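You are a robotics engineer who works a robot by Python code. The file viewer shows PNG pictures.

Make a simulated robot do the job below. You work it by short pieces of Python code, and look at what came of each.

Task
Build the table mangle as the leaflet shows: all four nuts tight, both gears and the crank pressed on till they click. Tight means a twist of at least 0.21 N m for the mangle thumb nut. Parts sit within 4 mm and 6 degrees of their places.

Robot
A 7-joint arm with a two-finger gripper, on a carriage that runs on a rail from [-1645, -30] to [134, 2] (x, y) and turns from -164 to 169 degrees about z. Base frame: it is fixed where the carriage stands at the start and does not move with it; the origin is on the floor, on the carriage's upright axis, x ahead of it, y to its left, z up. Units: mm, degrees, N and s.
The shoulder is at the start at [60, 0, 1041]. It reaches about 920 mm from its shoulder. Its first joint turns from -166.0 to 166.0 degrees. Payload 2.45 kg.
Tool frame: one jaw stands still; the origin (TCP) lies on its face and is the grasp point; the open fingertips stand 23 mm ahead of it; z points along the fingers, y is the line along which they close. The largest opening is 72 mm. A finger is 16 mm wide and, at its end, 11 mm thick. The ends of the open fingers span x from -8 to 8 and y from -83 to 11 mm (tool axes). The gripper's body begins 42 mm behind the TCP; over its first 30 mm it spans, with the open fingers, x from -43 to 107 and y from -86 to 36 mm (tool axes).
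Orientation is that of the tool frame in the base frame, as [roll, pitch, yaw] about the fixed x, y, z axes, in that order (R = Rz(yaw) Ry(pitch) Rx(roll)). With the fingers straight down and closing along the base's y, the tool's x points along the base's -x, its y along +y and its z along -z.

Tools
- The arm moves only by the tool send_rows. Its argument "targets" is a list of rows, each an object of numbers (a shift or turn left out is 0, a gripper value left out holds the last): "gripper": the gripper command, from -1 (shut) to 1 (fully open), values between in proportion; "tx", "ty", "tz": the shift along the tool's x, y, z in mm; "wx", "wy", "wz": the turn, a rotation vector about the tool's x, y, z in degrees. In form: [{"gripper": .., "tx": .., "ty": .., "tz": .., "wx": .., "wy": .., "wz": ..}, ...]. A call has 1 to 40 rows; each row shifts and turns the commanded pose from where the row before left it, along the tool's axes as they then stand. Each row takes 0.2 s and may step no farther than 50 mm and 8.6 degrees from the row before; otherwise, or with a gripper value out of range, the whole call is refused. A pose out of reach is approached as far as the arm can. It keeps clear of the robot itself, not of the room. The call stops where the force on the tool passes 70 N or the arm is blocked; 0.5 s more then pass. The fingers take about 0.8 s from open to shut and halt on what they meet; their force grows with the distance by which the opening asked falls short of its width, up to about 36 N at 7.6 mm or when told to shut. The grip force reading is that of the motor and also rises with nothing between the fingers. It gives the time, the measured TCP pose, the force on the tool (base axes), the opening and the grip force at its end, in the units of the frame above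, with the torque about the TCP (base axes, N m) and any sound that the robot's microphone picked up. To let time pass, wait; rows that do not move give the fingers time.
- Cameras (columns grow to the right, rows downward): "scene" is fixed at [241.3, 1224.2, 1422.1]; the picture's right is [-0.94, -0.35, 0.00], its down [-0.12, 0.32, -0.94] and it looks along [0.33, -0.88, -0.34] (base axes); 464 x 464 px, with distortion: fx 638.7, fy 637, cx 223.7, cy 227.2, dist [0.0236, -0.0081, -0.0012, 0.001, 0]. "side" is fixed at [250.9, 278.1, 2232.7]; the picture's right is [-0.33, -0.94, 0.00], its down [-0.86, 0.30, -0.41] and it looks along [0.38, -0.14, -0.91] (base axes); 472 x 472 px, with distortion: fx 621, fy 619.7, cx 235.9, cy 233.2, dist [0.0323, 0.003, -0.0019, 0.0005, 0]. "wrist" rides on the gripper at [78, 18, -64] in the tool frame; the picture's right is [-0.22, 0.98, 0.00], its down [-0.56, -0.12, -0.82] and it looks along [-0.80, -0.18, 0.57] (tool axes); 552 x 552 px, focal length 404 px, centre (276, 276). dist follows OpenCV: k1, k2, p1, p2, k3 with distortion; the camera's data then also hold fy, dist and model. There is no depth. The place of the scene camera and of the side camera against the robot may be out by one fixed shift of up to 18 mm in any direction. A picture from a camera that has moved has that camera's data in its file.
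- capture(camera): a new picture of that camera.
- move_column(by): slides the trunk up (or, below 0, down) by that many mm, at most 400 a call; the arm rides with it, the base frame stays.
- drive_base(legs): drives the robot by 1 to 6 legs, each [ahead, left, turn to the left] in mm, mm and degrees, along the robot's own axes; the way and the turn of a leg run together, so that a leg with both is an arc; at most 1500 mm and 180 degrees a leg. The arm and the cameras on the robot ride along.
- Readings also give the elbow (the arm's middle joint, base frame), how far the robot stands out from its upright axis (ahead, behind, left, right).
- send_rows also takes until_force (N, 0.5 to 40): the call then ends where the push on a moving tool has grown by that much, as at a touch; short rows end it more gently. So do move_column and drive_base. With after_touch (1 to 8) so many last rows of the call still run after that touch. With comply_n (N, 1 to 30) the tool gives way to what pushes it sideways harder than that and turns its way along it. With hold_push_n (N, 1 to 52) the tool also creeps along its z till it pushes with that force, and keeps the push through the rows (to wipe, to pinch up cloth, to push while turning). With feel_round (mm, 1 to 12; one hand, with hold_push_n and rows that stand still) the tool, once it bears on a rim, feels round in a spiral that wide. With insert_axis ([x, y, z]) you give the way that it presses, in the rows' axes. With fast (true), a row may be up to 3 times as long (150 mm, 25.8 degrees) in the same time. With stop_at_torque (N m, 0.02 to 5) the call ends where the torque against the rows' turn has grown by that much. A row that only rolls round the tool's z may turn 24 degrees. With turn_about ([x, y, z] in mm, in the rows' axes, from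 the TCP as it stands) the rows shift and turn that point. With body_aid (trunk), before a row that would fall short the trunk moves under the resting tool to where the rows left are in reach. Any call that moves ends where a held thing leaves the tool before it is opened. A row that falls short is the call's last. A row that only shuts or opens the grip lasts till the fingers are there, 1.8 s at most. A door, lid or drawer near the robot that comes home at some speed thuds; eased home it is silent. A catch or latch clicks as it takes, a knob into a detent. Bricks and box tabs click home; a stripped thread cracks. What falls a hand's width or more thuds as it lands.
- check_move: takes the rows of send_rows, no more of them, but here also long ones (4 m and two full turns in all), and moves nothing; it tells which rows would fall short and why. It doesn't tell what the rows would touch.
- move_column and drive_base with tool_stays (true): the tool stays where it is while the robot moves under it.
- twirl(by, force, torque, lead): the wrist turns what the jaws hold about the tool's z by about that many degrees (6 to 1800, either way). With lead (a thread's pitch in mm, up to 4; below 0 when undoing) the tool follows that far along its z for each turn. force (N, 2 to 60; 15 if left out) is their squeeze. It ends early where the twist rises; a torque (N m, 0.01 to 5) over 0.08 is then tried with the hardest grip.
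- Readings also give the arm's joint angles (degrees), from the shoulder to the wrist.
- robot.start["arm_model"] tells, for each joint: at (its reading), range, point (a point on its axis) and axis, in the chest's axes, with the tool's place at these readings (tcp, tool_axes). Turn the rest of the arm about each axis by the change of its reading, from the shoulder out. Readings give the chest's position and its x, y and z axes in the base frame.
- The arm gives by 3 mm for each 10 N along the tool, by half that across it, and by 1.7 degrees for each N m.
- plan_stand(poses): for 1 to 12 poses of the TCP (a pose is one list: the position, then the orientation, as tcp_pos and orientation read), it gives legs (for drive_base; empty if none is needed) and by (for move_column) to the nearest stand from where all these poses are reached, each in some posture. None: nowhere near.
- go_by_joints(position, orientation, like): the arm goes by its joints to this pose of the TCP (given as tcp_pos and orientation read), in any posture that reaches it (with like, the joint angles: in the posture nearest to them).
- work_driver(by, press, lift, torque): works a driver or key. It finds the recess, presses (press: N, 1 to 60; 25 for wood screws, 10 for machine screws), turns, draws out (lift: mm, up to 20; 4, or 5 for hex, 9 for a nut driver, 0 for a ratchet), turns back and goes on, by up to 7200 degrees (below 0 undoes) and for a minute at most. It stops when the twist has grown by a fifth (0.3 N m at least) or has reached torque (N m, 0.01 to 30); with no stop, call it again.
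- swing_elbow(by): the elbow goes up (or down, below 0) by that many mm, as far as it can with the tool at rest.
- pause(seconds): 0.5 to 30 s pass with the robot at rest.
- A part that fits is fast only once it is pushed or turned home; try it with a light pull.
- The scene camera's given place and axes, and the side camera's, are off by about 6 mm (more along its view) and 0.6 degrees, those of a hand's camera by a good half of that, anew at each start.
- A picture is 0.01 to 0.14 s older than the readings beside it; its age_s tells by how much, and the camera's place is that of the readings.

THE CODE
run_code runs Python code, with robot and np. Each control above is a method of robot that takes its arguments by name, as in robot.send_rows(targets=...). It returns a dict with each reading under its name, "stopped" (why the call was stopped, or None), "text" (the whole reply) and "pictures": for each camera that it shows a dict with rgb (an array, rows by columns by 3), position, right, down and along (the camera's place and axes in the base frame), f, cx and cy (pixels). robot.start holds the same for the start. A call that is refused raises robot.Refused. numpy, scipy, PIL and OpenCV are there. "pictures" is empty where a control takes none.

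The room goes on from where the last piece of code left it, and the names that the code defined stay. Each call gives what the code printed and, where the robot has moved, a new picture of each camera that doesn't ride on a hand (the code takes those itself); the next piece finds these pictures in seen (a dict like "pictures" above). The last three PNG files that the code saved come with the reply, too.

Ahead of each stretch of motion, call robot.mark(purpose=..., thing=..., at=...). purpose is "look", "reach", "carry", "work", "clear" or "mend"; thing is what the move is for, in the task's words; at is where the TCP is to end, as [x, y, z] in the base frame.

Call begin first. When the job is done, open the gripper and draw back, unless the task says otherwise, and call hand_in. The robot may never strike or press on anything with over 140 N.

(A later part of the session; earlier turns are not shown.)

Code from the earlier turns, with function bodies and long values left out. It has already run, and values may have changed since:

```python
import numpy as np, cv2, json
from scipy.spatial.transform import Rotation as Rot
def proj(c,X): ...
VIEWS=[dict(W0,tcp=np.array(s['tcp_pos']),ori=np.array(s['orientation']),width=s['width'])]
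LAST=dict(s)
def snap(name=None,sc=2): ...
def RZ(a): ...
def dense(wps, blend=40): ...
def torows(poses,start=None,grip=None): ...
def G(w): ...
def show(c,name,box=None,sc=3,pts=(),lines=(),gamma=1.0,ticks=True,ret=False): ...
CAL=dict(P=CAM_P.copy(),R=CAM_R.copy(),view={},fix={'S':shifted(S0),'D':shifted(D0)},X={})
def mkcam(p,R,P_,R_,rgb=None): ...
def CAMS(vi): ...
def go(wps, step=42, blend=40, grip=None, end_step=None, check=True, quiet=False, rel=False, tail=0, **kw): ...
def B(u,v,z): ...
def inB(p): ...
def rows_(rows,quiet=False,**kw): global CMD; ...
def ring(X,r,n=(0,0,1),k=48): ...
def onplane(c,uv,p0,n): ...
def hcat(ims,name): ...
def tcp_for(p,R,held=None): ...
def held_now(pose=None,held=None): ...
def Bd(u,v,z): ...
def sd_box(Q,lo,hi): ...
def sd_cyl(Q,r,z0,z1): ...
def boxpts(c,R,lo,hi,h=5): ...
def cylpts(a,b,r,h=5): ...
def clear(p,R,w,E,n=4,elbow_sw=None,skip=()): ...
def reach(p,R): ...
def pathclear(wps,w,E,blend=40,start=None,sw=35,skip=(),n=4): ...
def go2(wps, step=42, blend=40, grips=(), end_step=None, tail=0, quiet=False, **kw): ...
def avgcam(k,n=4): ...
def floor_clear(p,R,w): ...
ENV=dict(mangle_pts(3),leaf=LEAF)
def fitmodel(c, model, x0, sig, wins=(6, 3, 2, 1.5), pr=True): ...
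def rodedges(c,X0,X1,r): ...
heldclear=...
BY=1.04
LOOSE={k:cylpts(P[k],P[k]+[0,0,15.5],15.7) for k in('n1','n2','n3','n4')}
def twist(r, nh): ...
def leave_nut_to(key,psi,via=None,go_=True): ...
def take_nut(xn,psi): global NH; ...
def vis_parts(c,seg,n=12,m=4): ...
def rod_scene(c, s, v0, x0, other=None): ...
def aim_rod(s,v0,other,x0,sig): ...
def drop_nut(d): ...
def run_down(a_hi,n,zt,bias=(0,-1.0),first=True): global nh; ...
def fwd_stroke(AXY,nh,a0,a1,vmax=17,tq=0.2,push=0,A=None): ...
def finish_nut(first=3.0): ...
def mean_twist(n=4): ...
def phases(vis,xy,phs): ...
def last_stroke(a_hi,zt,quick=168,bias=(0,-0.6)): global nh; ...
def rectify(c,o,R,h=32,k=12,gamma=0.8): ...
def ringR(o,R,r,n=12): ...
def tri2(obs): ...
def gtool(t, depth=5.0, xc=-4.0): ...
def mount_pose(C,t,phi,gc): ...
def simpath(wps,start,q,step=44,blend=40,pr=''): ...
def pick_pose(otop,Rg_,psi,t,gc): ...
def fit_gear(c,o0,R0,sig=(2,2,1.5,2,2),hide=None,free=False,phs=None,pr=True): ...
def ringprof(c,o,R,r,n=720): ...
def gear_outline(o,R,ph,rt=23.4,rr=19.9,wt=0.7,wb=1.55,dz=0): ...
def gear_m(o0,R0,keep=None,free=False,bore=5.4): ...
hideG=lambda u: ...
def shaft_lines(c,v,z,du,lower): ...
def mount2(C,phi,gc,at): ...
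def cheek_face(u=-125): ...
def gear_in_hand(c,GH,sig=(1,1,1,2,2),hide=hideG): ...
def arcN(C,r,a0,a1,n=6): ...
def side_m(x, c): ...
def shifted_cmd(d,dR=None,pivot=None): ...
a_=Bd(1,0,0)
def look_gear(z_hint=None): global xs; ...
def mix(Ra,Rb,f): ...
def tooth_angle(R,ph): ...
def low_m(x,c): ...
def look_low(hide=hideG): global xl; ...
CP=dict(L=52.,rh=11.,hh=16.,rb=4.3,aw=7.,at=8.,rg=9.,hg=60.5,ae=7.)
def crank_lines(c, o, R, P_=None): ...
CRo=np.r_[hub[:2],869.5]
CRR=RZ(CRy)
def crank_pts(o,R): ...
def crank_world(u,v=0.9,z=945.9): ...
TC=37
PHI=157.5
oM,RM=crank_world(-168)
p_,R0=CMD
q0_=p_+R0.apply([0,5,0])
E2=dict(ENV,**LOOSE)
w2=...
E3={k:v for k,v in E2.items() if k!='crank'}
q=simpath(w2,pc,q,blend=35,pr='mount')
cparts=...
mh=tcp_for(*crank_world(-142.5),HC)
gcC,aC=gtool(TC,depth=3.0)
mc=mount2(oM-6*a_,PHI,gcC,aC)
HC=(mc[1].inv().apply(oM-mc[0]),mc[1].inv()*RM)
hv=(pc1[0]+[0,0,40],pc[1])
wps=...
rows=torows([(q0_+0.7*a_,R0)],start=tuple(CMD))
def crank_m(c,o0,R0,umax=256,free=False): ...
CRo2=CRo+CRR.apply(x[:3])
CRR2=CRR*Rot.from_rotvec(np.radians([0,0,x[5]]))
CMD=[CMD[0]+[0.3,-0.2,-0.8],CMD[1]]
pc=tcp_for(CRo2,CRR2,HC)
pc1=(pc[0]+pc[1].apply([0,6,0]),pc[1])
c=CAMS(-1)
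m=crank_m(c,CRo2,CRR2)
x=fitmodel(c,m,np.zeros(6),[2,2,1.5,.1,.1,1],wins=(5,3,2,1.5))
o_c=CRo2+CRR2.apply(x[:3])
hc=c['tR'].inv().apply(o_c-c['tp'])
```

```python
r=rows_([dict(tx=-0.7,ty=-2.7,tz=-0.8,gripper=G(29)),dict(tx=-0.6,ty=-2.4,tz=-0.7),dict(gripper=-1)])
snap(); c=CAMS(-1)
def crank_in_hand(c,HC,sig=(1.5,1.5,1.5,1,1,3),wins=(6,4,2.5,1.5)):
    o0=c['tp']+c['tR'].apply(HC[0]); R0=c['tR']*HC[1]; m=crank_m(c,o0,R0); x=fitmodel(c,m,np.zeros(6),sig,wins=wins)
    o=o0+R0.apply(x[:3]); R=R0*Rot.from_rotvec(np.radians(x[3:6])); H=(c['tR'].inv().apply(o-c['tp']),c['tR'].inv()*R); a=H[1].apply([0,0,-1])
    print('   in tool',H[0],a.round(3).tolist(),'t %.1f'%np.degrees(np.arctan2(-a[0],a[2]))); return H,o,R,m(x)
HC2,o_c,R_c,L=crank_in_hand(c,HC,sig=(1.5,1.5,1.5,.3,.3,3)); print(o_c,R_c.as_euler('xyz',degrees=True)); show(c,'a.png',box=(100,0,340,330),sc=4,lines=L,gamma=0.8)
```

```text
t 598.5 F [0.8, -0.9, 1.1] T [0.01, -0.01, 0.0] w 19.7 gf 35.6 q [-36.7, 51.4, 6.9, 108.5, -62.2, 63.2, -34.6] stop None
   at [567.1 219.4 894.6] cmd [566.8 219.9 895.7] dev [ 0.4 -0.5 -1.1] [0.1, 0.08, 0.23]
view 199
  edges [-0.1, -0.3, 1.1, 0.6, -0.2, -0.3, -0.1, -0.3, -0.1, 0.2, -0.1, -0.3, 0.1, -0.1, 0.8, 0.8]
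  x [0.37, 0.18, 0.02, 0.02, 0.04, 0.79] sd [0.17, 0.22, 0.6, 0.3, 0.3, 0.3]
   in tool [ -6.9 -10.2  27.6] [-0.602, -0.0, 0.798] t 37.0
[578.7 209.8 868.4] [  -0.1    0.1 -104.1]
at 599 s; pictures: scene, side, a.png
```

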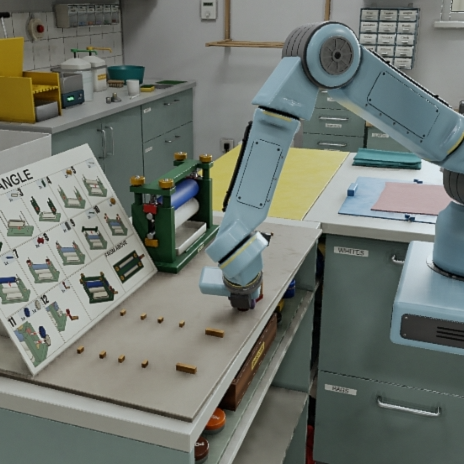

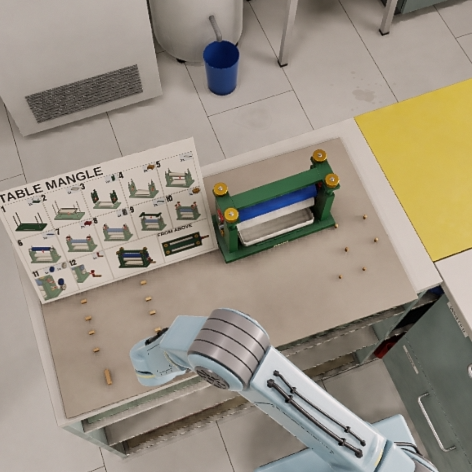

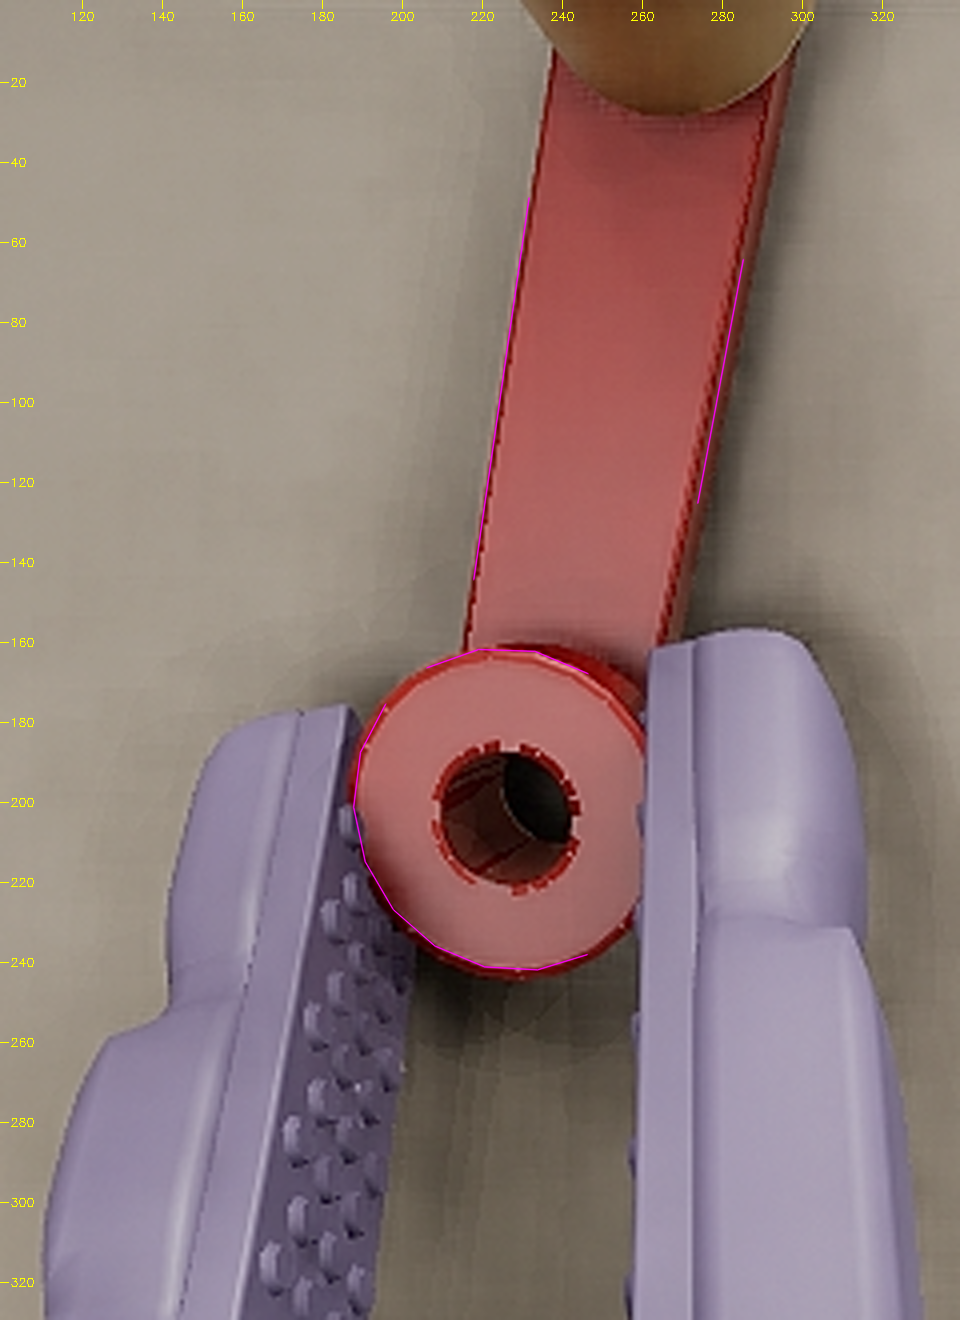

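```python
HC=(HC2[0]+0.7*HC2[1].apply([0,0,1]),HC2[1]); HELD=HC; LOOSE.pop('crank')
mc=tcp_for(*crank_world(-166,0.6,945.8),HC); p0,R0=CMD
w2=[(p0+[0,0,60],R0),(np.r_[605,60,985],mix(R0,mc[1],0.1)),(np.r_[640,-140,990],mix(R0,mc[1],0.5)),(mc[0]+[-80,-16,24],mix(R0,mc[1],0.92)),(mc[0]+[-15,-9,3],mc[1]),mc]
E3=dict(ENV,**LOOSE); simpath(w2,tuple(CMD),np.array(LAST['joint angles']),step=36,blend=35,pr='mount'); d1=pathclear(w2,22,E3,blend=35,sw=None,n=5); d2=heldclear(w2,cparts,E3,blend=35)
at,L_=dense([tuple(CMD)]+w2,35); print('lowest point of the crank',min(crank_pts(*held_now(at(t)))[:,2].min() for t in np.linspace(0.15*L_,L_,40)),floor_clear(*mc,20))
assert d1>6 and d2>4
robot.mark(purpose='carry',thing='crank',at=mc[0].tolist())
r=go(w2,step=36,blend=35,end_step=5); print(LAST['elbow'])
snap(); c=CAMS(-1); HC3,o_c,R_c,L=crank_in_hand(c,HC,sig=(1,1,1,1.5,1.5,2),wins=(3,2,1.5)); show(c,'a.png',sc=2,lines=L,gamma=0.7)
```

```text
mount [  52.   82.   60.   52.  -30.   87. -153.] margin j7 19 min|j6| 24 elbow [ 466. -294. 1140.] rows 23 max dq 14.0
   clear [(10, ('fix', 'rollW'), np.float64(1.0)), (10, ('mov', 'rollW'), np.float64(1.0)), (25, ('fix', 'gearW'), np.float64(1.0)), (25, ('mov', 'gearW'), np.float64(1.0)), (29, ('mov', 'gearB'), np.float64(1.0))] reach 691
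   held clear [(6.8, ('arm', 'rollW'), np.float64(1.0)), (6.8, ('hub', 'rollW'), np.float64(1.0)), (21.1, ('grip', 'pegs'), np.float64(0.93)), (23.0, ('arm', 'gearW'), np.float64(1.0)), (23.0, ('hub', 'gearW'), np.float64(1.0))]
lowest point of the crank 885.0999999999998 26.438621350121593
t 603.6 F [0.5, -0.6, -0.5] T [0.01, 0.03, 0.0] w 19.7 gf 35.7 q [51.2, 82.2, 58.3, 51.5, -29.3, 87.1, -153.7] stop None
   at [ 811.6 -216.5  952. ] cmd [ 811.7 -214.9  952.3] dev [-0.1 -1.6 -0.3] [0.15, -0.06, 0.09]
   to aim [-0.1 -1.6 -0.3] [0.15, -0.05, 0.08] rows 23
[467.1, -293.8, 1141.9]
view 200
  edges [-0.1, -0.1, -0.3, -0.3, 0.2, -0.8, -0.8, 0.3, -0.0, -0.4, 0.0, -0.2, -0.2, -0.1, 0.3, 0.4]
  x [-0.16, 0.47, -0.52, 0.73, 0.99, -0.48] sd [0.32, 0.24, 0.58, 1.07, 1.1, 0.45]
   in tool [ -6.8 -10.7  27.4] [-0.611, -0.019, 0.791] t 37.7
at 604 s; pictures: scene, side, a.png
```

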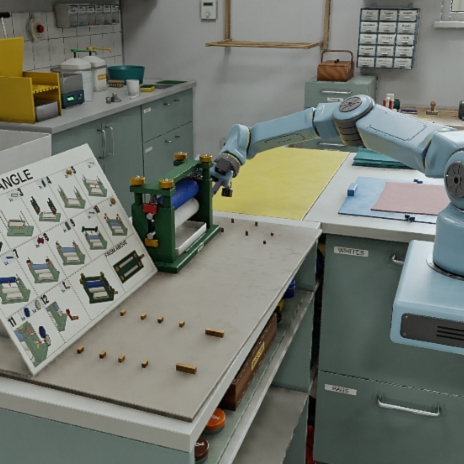

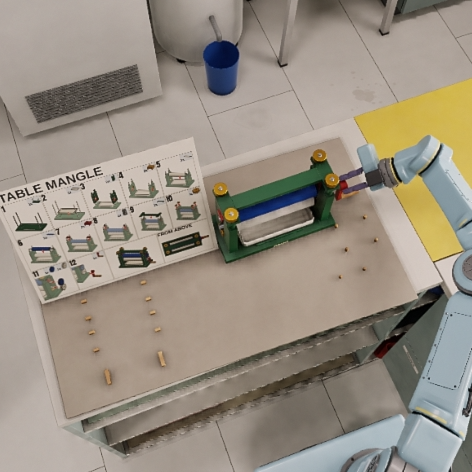

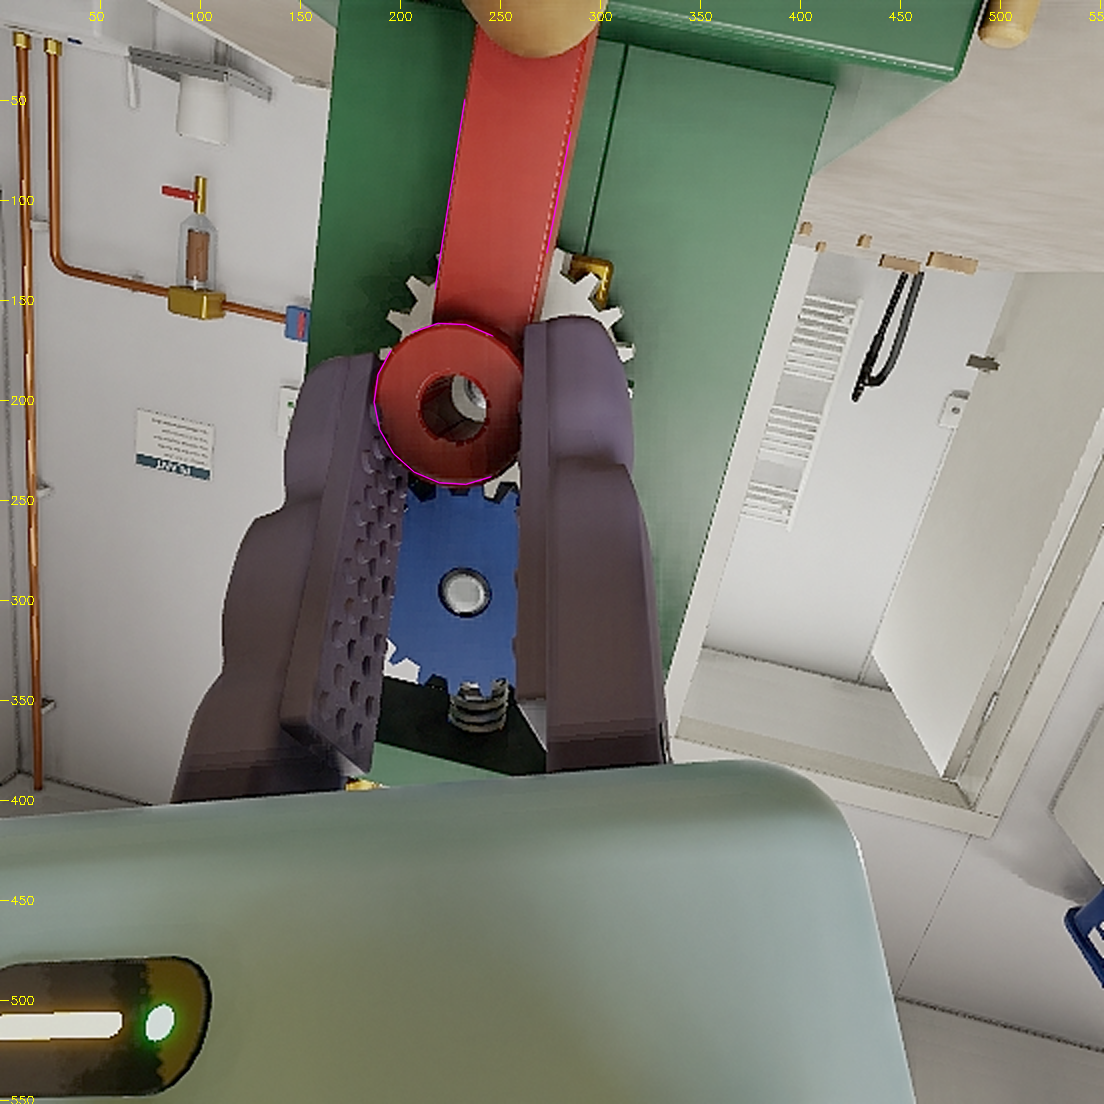

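```python
def low_m2(x,c):
    T=lambda u,v,z:B(u+x[0],v+x[1],z+x[2]); h=44.8
    return [[T(-125,-h,892),T(-125,-h,975)],[T(-125,h,892),T(-125,h,925)],[T(-125,-40,887.6),T(-125,-10,887.6)]]
xl=fitmodel(c,lambda x:low_m2(x,c),[-.8,0,0],[2,2,2],wins=(6,4,2.5,1.5))
o_c=c['tp']+c['tR'].apply(HC[0]); R_c=c['tR']*HC[1]; print('crank inner face rel frame',inB(o_c)-xl,'axis',RZ(BY).inv().apply(R_c.apply([0,0,-1])).round(3).tolist(),'arm',RZ(BY).inv().apply(R_c.apply([1,0,0])).round(3).tolist())
print('blue shaft end',inB(onplane(c,(232,296.3),B(-144+xl[0],0,0),a_))-xl)
E_=B(-158.5+xl[0],1.0+xl[1],945.9+xl[2]); top=o_c+R_c.apply([0,0,15.9])
box=(200,175,255,230); a=show(c,None,box=box,sc=15,gamma=0.7,ret=True); b=show(c,None,box=box,sc=15,gamma=0.7,lines=[ring(o_c,4.3,a_),ring(top,4.3,a_),ring(E_,2.3,a_),ring(E_+1.2*a_,3.75,a_)],ret=True); hcat([a,b],'a.png')
```

```text
edges [-0.0, -0.0, -0.0]
  x [-1.41, 0.06, -0.23] sd [0.2, 0.05, 0.08]
crank inner face rel frame [-166.2    0.4  945.8] axis [-0.001, 1.0, 0.003] arm [0.001, 0.003, -1.0]
blue shaft end [-144.     0.4  988.9]
at 604 s; pictures: a.png
```

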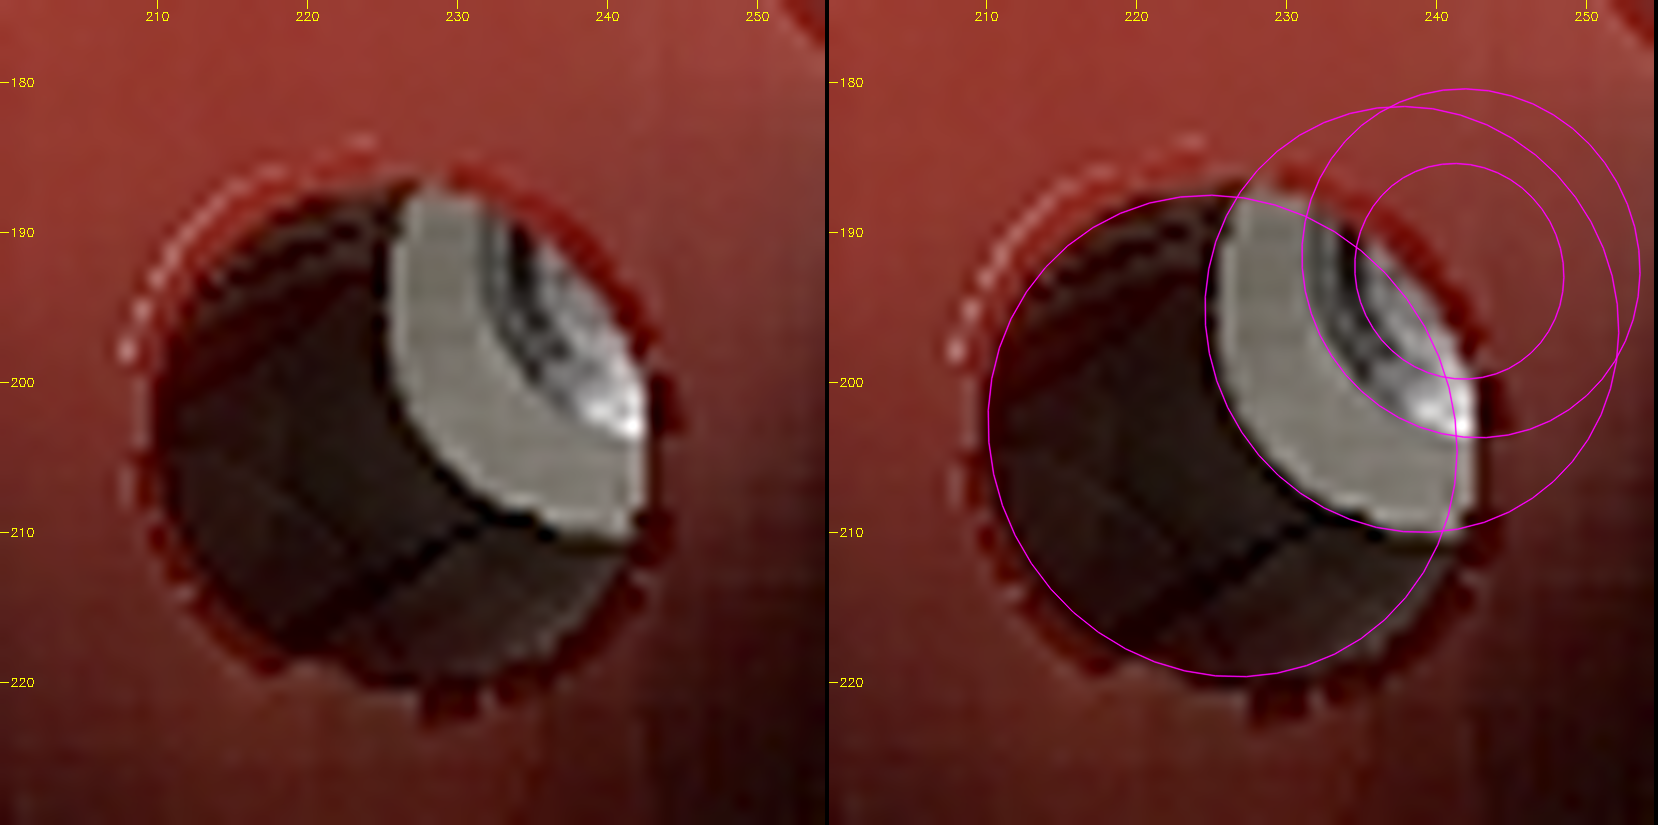

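```python
p_,R0=CMD; t1=p_+1.1*Bd(0,1,0)+[0,0,0.6]
robot.mark(purpose='work',thing='crank',at=(t1+25*a_).tolist())
r=rows_(torows([(t1+s*a_,R0) for s in(2,5,7.5,10,13,16.5,20,23,25.5,27.5)],start=tuple(CMD)),until_force=9)
def look_crank():
    global xl
    snap(); c=CAMS(-1); xl=fitmodel(c,lambda x:low_m2(x,c),xl,[2,2,2],wins=(6,4,2.5,1.5),pr=False); H,o,R,L=crank_in_hand(c,HC,sig=(1.5,1,2,.3,.3,2),wins=(4,2,1.5))
    o0=c['tp']+c['tR'].apply(HC[0]); print('frame',xl.round(1),'crank inner face rel frame',inB(o0)-xl,inB(o)-xl); show(c,'a.png',sc=2,gamma=0.7,lines=low_m2(xl,c)); return c
c=look_crank()
```

```text
t 605.8 F [0.0, -8.4, -1.7] T [0.0, 0.04, 0.08] w 19.7 gf 35.6 q [51.6, 81.1, 58.9, 57.0, -27.3, 81.1, -150.1] stop None
   > heard: snap
   at [ 810.9 -192.3  952.8] cmd [ 812.3 -187.4  952.9] dev [-1.4 -5.  -0.1] [0.17, -0.1, 0.06]
view 201
  edges [0.1, -0.1, -0.0, -0.1, 0.7, -0.1, -0.1, 0.1, 0.1, 0.2, 0.2, -0.0, 0.3, 0.5, -0.6, -0.5]
  x [0.53, -0.66, 2.79, -0.08, -0.07, -0.79] sd [0.16, 0.21, 0.58, 0.3, 0.29, 0.27]
   in tool [-4.6 -9.4 24.9] [-0.602, 0.001, 0.799] t 37.0
frame [-1.  -1.2  0.4] crank inner face rel frame [-142.4    1.4  946. ] [-145.1    0.8  945.5]
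at 606 s; pictures: scene, side, a.png
```

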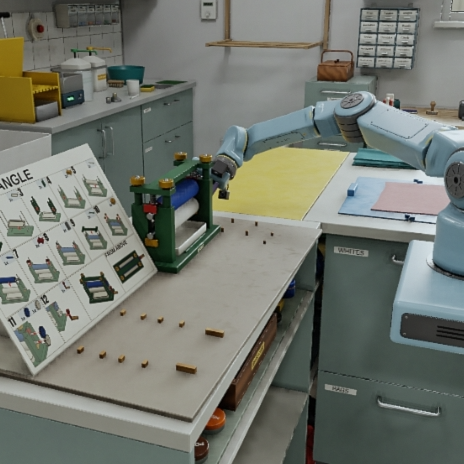

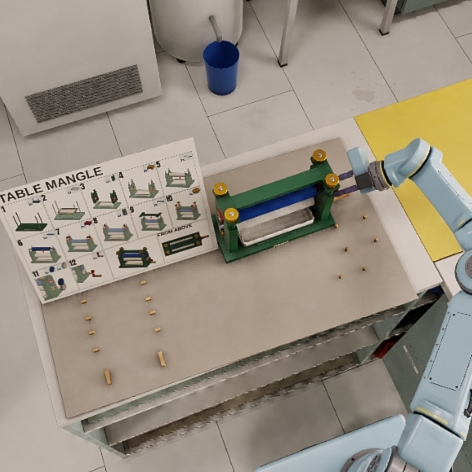

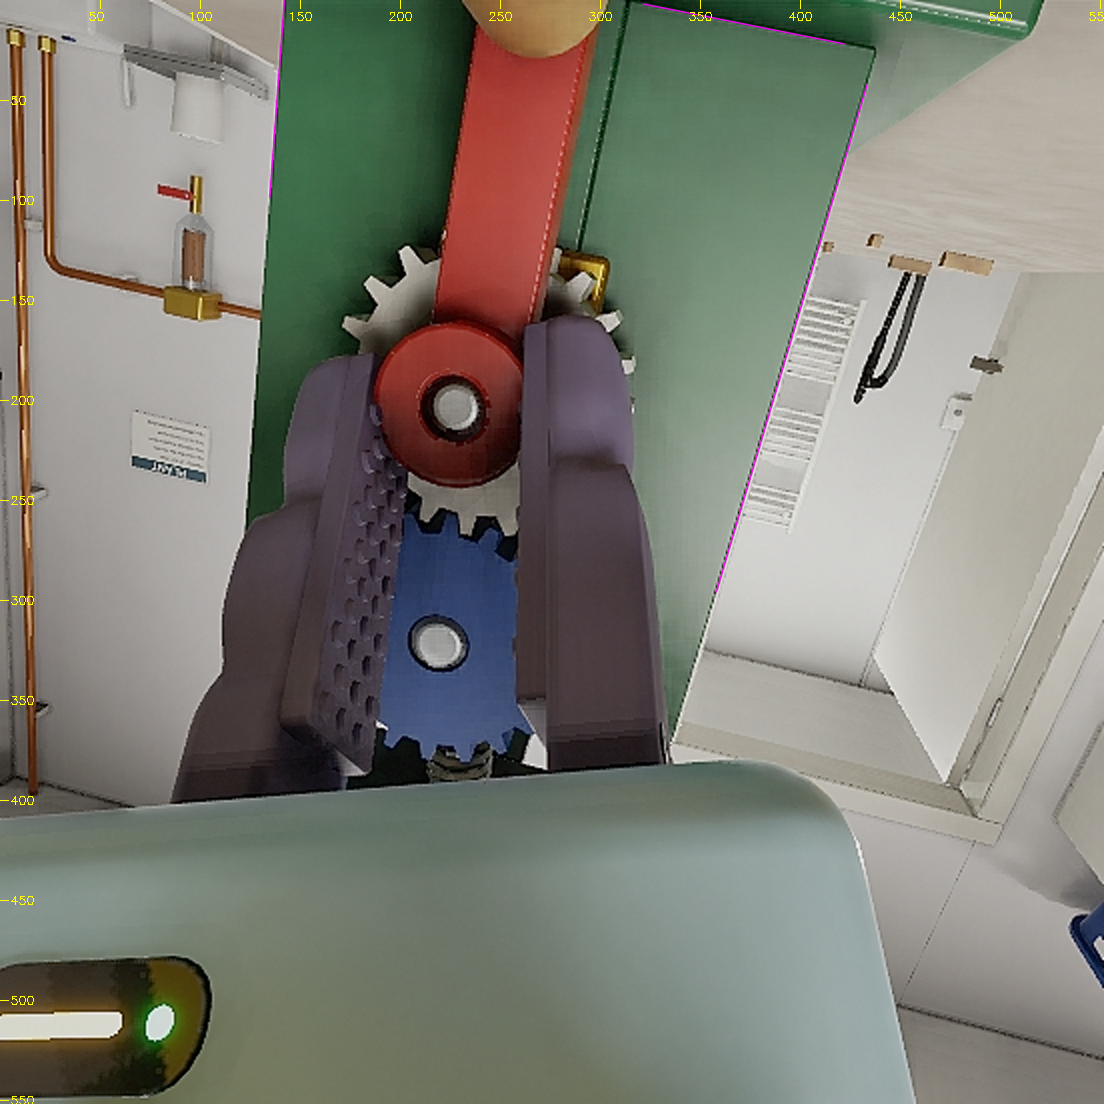

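```python
p_,R0=CMD
robot.mark(purpose='work',thing='crank',at=(p_-7*a_).tolist())
r=rows_(torows([(p_-s*a_,R0) for s in(2,4,5.5,6.6,7.5)],start=tuple(CMD)),until_force=13.5)
c=look_crank()
```

```text
t 607.0 F [-4.6, 2.8, -0.3] T [-0.07, -0.01, -0.05] w 19.7 gf 36.0 q [51.4, 81.3, 58.8, 56.4, -27.4, 81.8, -150.5] stop None
   at [ 811.1 -192.4  952.8] cmd [ 812.4 -194.9  952.9] dev [-1.3  2.5 -0. ] [0.08, -0.06, 0.2]
view 202
  edges [0.1, -0.2, -0.0, -0.1, 0.7, -0.1, -0.3, 0.1, 0.1, 0.2, 0.3, 0.0, 0.4, 0.3, -0.5, -0.5]
  x [0.56, -0.69, 2.88, -0.08, -0.07, -0.8] sd [0.17, 0.21, 0.59, 0.3, 0.29, 0.26]
   in tool [-4.5 -9.4 24.8] [-0.602, 0.001, 0.799] t 37.0
frame [-1.1 -1.3  0.3] crank inner face rel frame [-142.3    1.6  946.1] [-145.2    0.9  945.5]
at 607 s; pictures: scene, side, a.png
```

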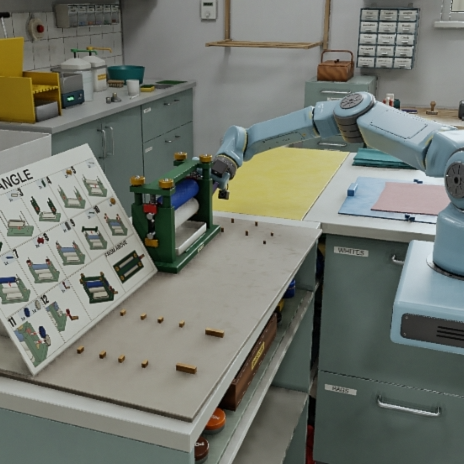

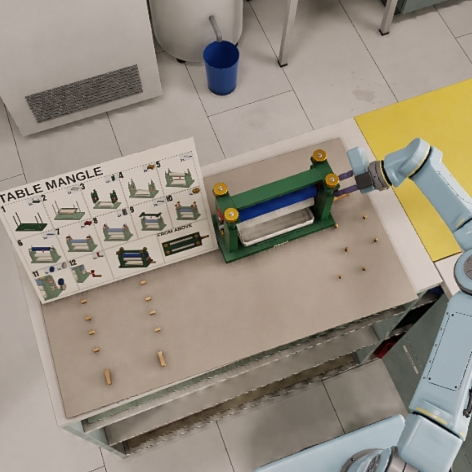

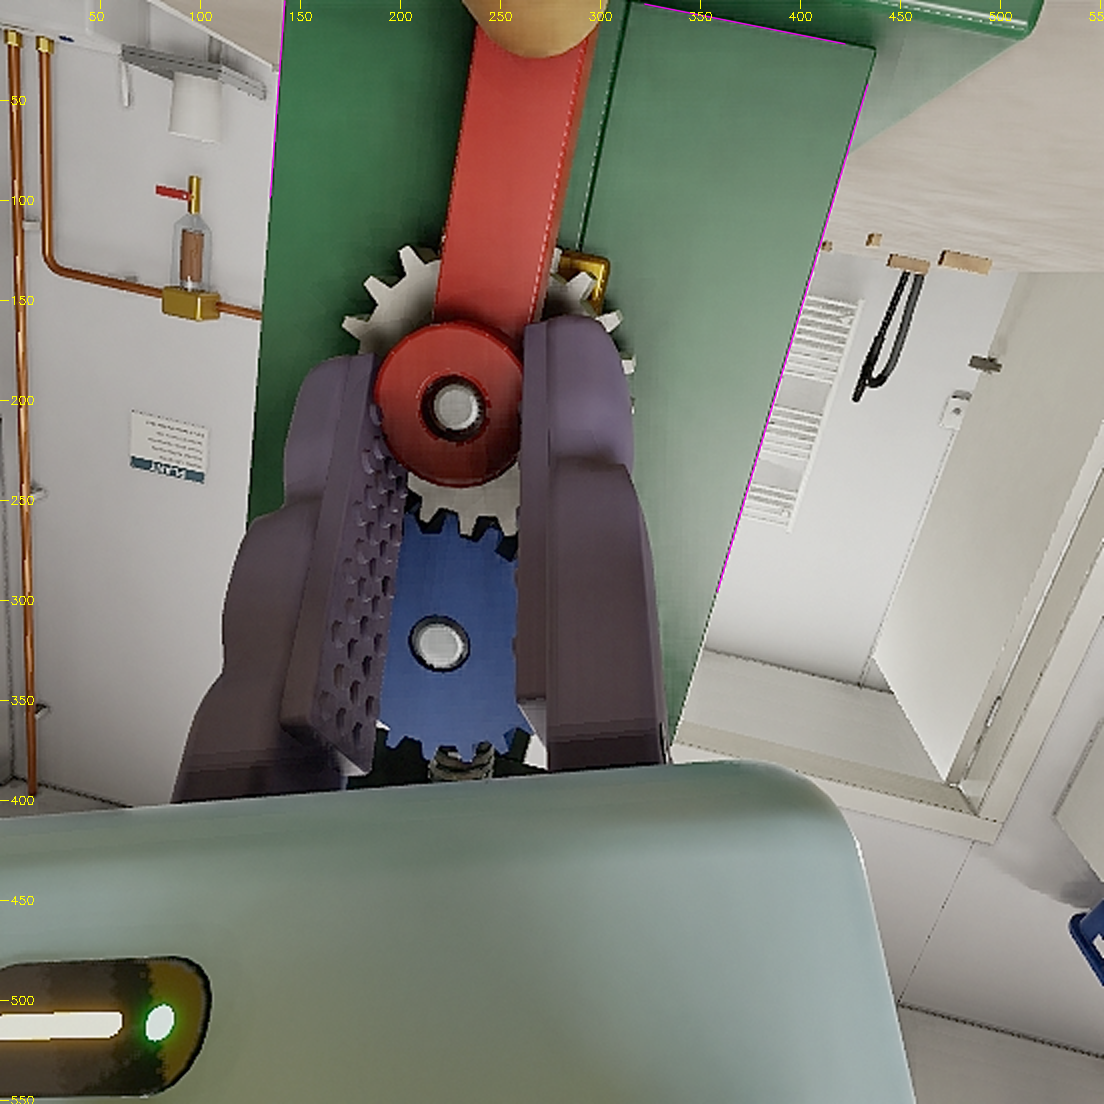

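```python
oC,RC=crank_world(-142.5); ENV['crank']=np.vstack([crank_pts(oC,RC),cylpts(oC,oC-16*a_,11)])
p_,R0=CMD; q0_=p_+R0.apply([0,5,0])+1.0*a_
Rf=RZ(-48)*Rot.from_rotvec(np.radians(-8)*Bd(0,1,0))*R0; pf=np.array([660,-215,1040.])
wps=[(q0_-6*a_,R0),(q0_-28*a_+[-2,0,8],R0),(q0_-40*a_+[-60,0,45],mix(R0,Rf,0.25)),(pf,Rf)]
d=pathclear(wps[1:],40,dict(ENV,**LOOSE),blend=22,n=6,start=wps[0],sw=None); simpath(wps,tuple(CMD),np.array(LAST['joint angles']),blend=22,pr='end')
cs=mkcam(pf,Rf,CAL['P'],CAL['R'],VIEWS[-1]['rgb']); print(proj(cs,[B(-150,0,946),B(-115,0,1025),B(115,0,1025),B(0,-40,900),B(115,-32,1060)]).round(0))
assert d>=2
robot.mark(purpose='clear',thing='crank',at=pf.tolist())
rows=torows([(q0_,R0)],start=tuple(CMD)); rows[0]['gripper']=G(40); rows_(rows+[{}],True)
r=go2(wps,step=38,blend=22,end_step=8,grips=[(0.5,1.0)])
snap(); c=CAMS(-1); show(c,'a.png',sc=2,gamma=0.7)
S=avgcam('S'); D=avgcam('D')
a=show(S,None,box=(115,135,250,285),sc=7,ret=True,gamma=0.8); b=show(D,None,box=(200,135,370,275),sc=6,ret=True,gamma=0.8); hcat([a,b],'b.png')
```

```text
clear [(3, ('fix', 'crank'), np.float64(0.0)), (7, ('fix', 'rollW'), np.float64(0.0)), (10, ('fix', 'gearW'), np.float64(0.0)), (11, ('mov', 'gearW'), np.float64(0.0)), (15, ('mov', 'crank'), np.float64(0.0)), (19, ('mov', 'gearB'), np.float64(0.0))] reach 687
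   end [  81.   51.   61.  118.    3.    9. -104.] margin j7 19 min|j6| 9 elbow [ 274. -313. 1349.] rows 9 max dq 14.0
[[193.  25.]
 [221. 176.]
 [418. 221.]
 [424.  35.]
 [436. 262.]]
t 610.4 F [-0.8, 0.8, -0.6] T [0.0, -0.01, 0.02] w 71.5 gf 0.0 q [80.7, 50.8, 61.0, 117.8, 4.1, 9.3, -104.5] stop None
   at [ 660.4 -214.1 1041.2] cmd [ 660. -215. 1040.] dev [0.4 1.  1.2] [0.38, 0.01, -0.17]
   to aim [0.4 0.9 1.2] [0.38, 0.01, -0.17] rows 11
view 203
at 610 s; pictures: scene, side, a.png, b.png
```

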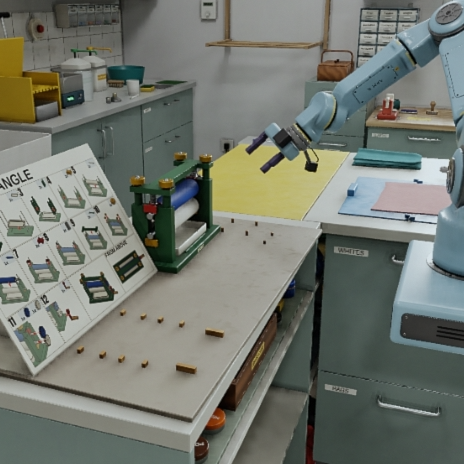

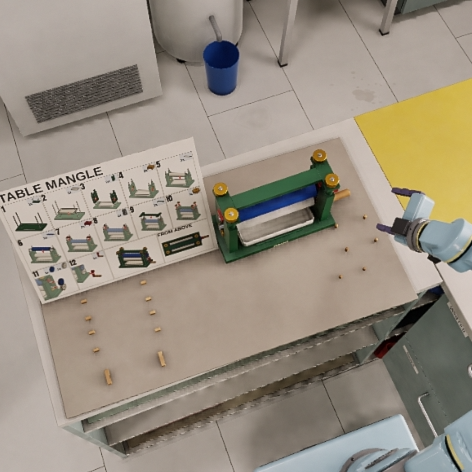

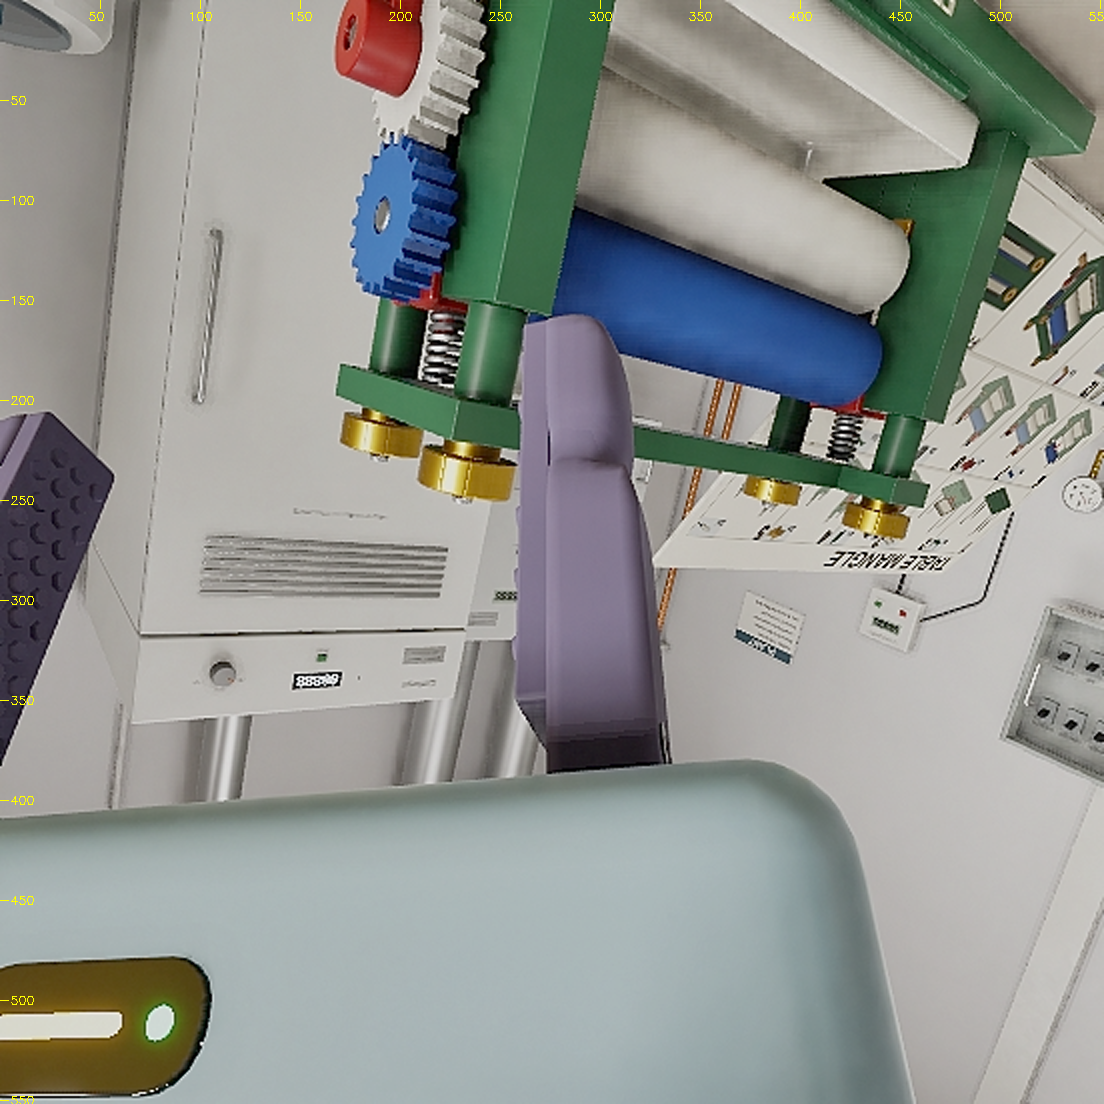

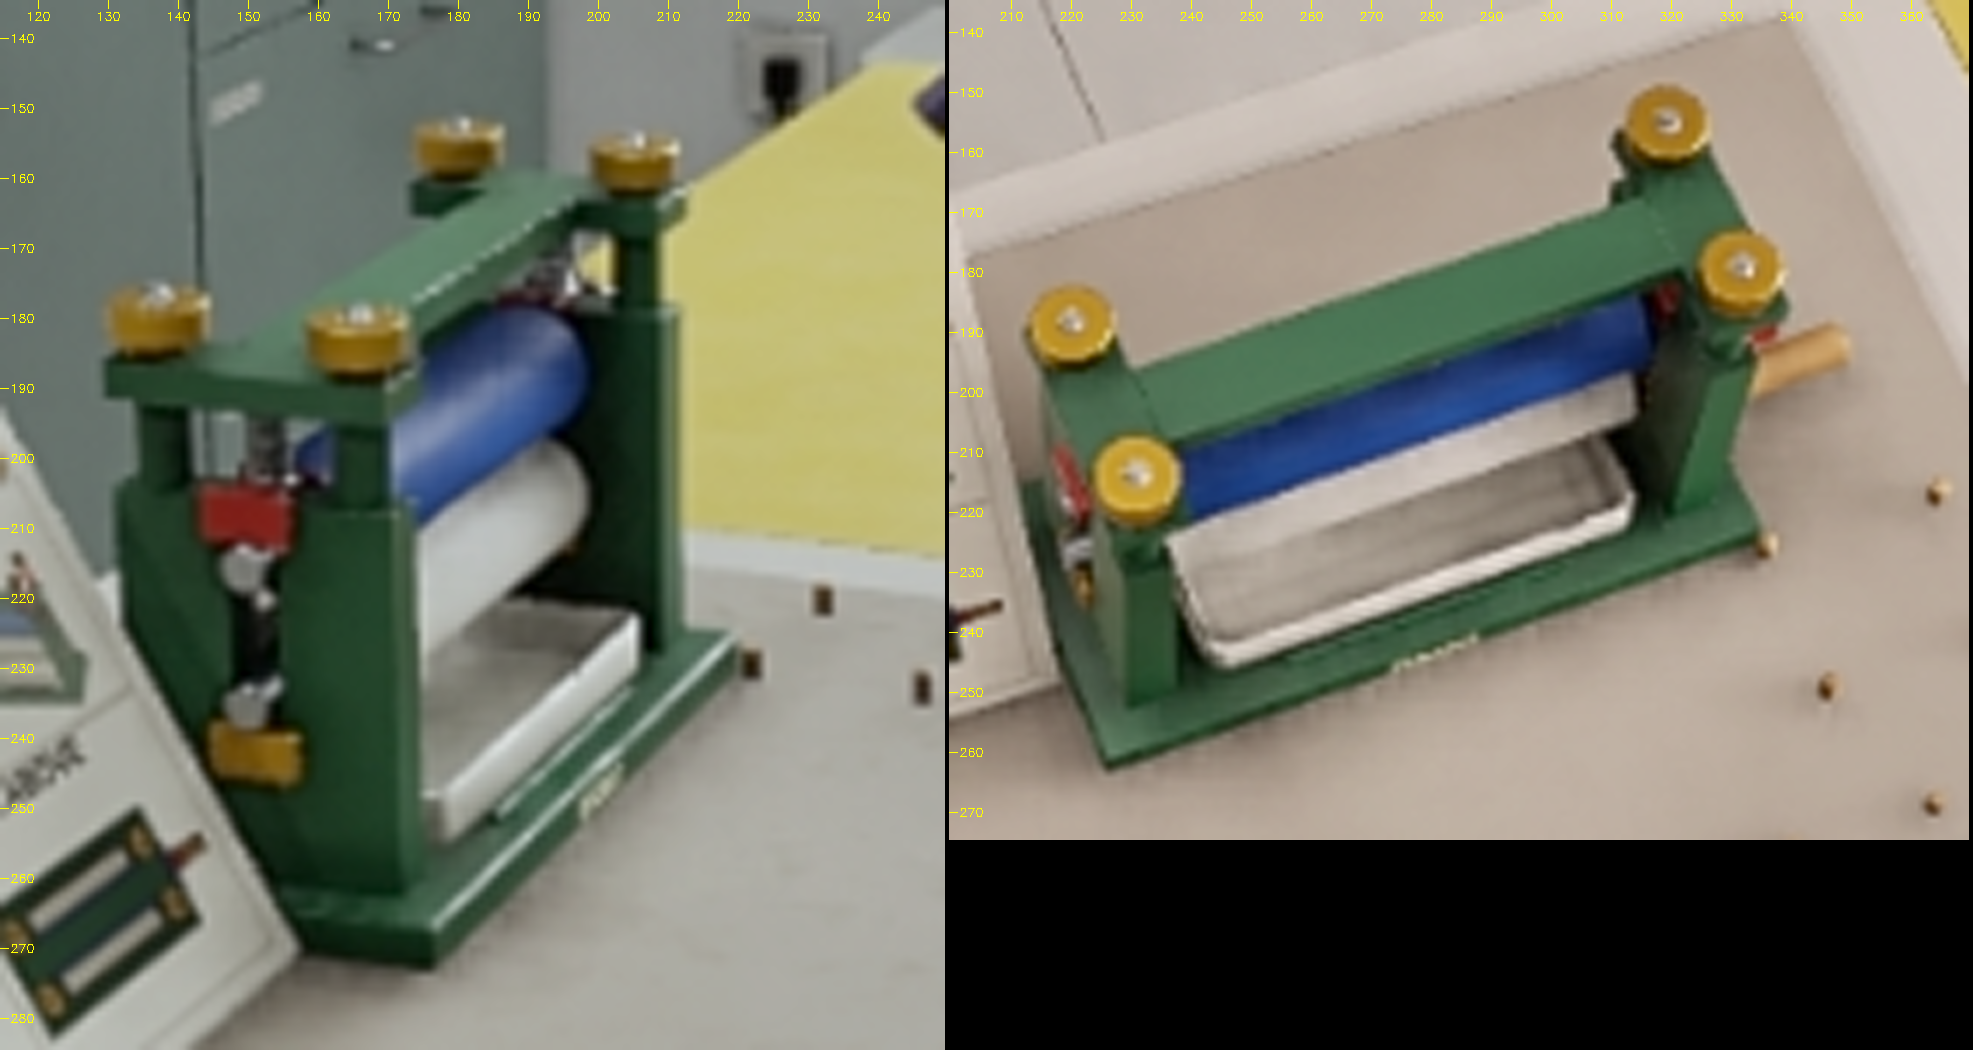

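```python
from PIL import Image
import numpy as np
ims={}
for c in ['scene','side','wrist']:
    r=robot.capture(camera=c)
    p=r['pictures'][c]
    ims[c]=p
    Image.fromarray(np.asarray(p['rgb']).astype(np.uint8)).resize((1100,1100),Image.LANCZOS).save(f'final_{c}.png')
print(r['text'])
```

```text
taken
at 610 s; pictures: final_scene.png, final_side.png, final_wrist.png
```

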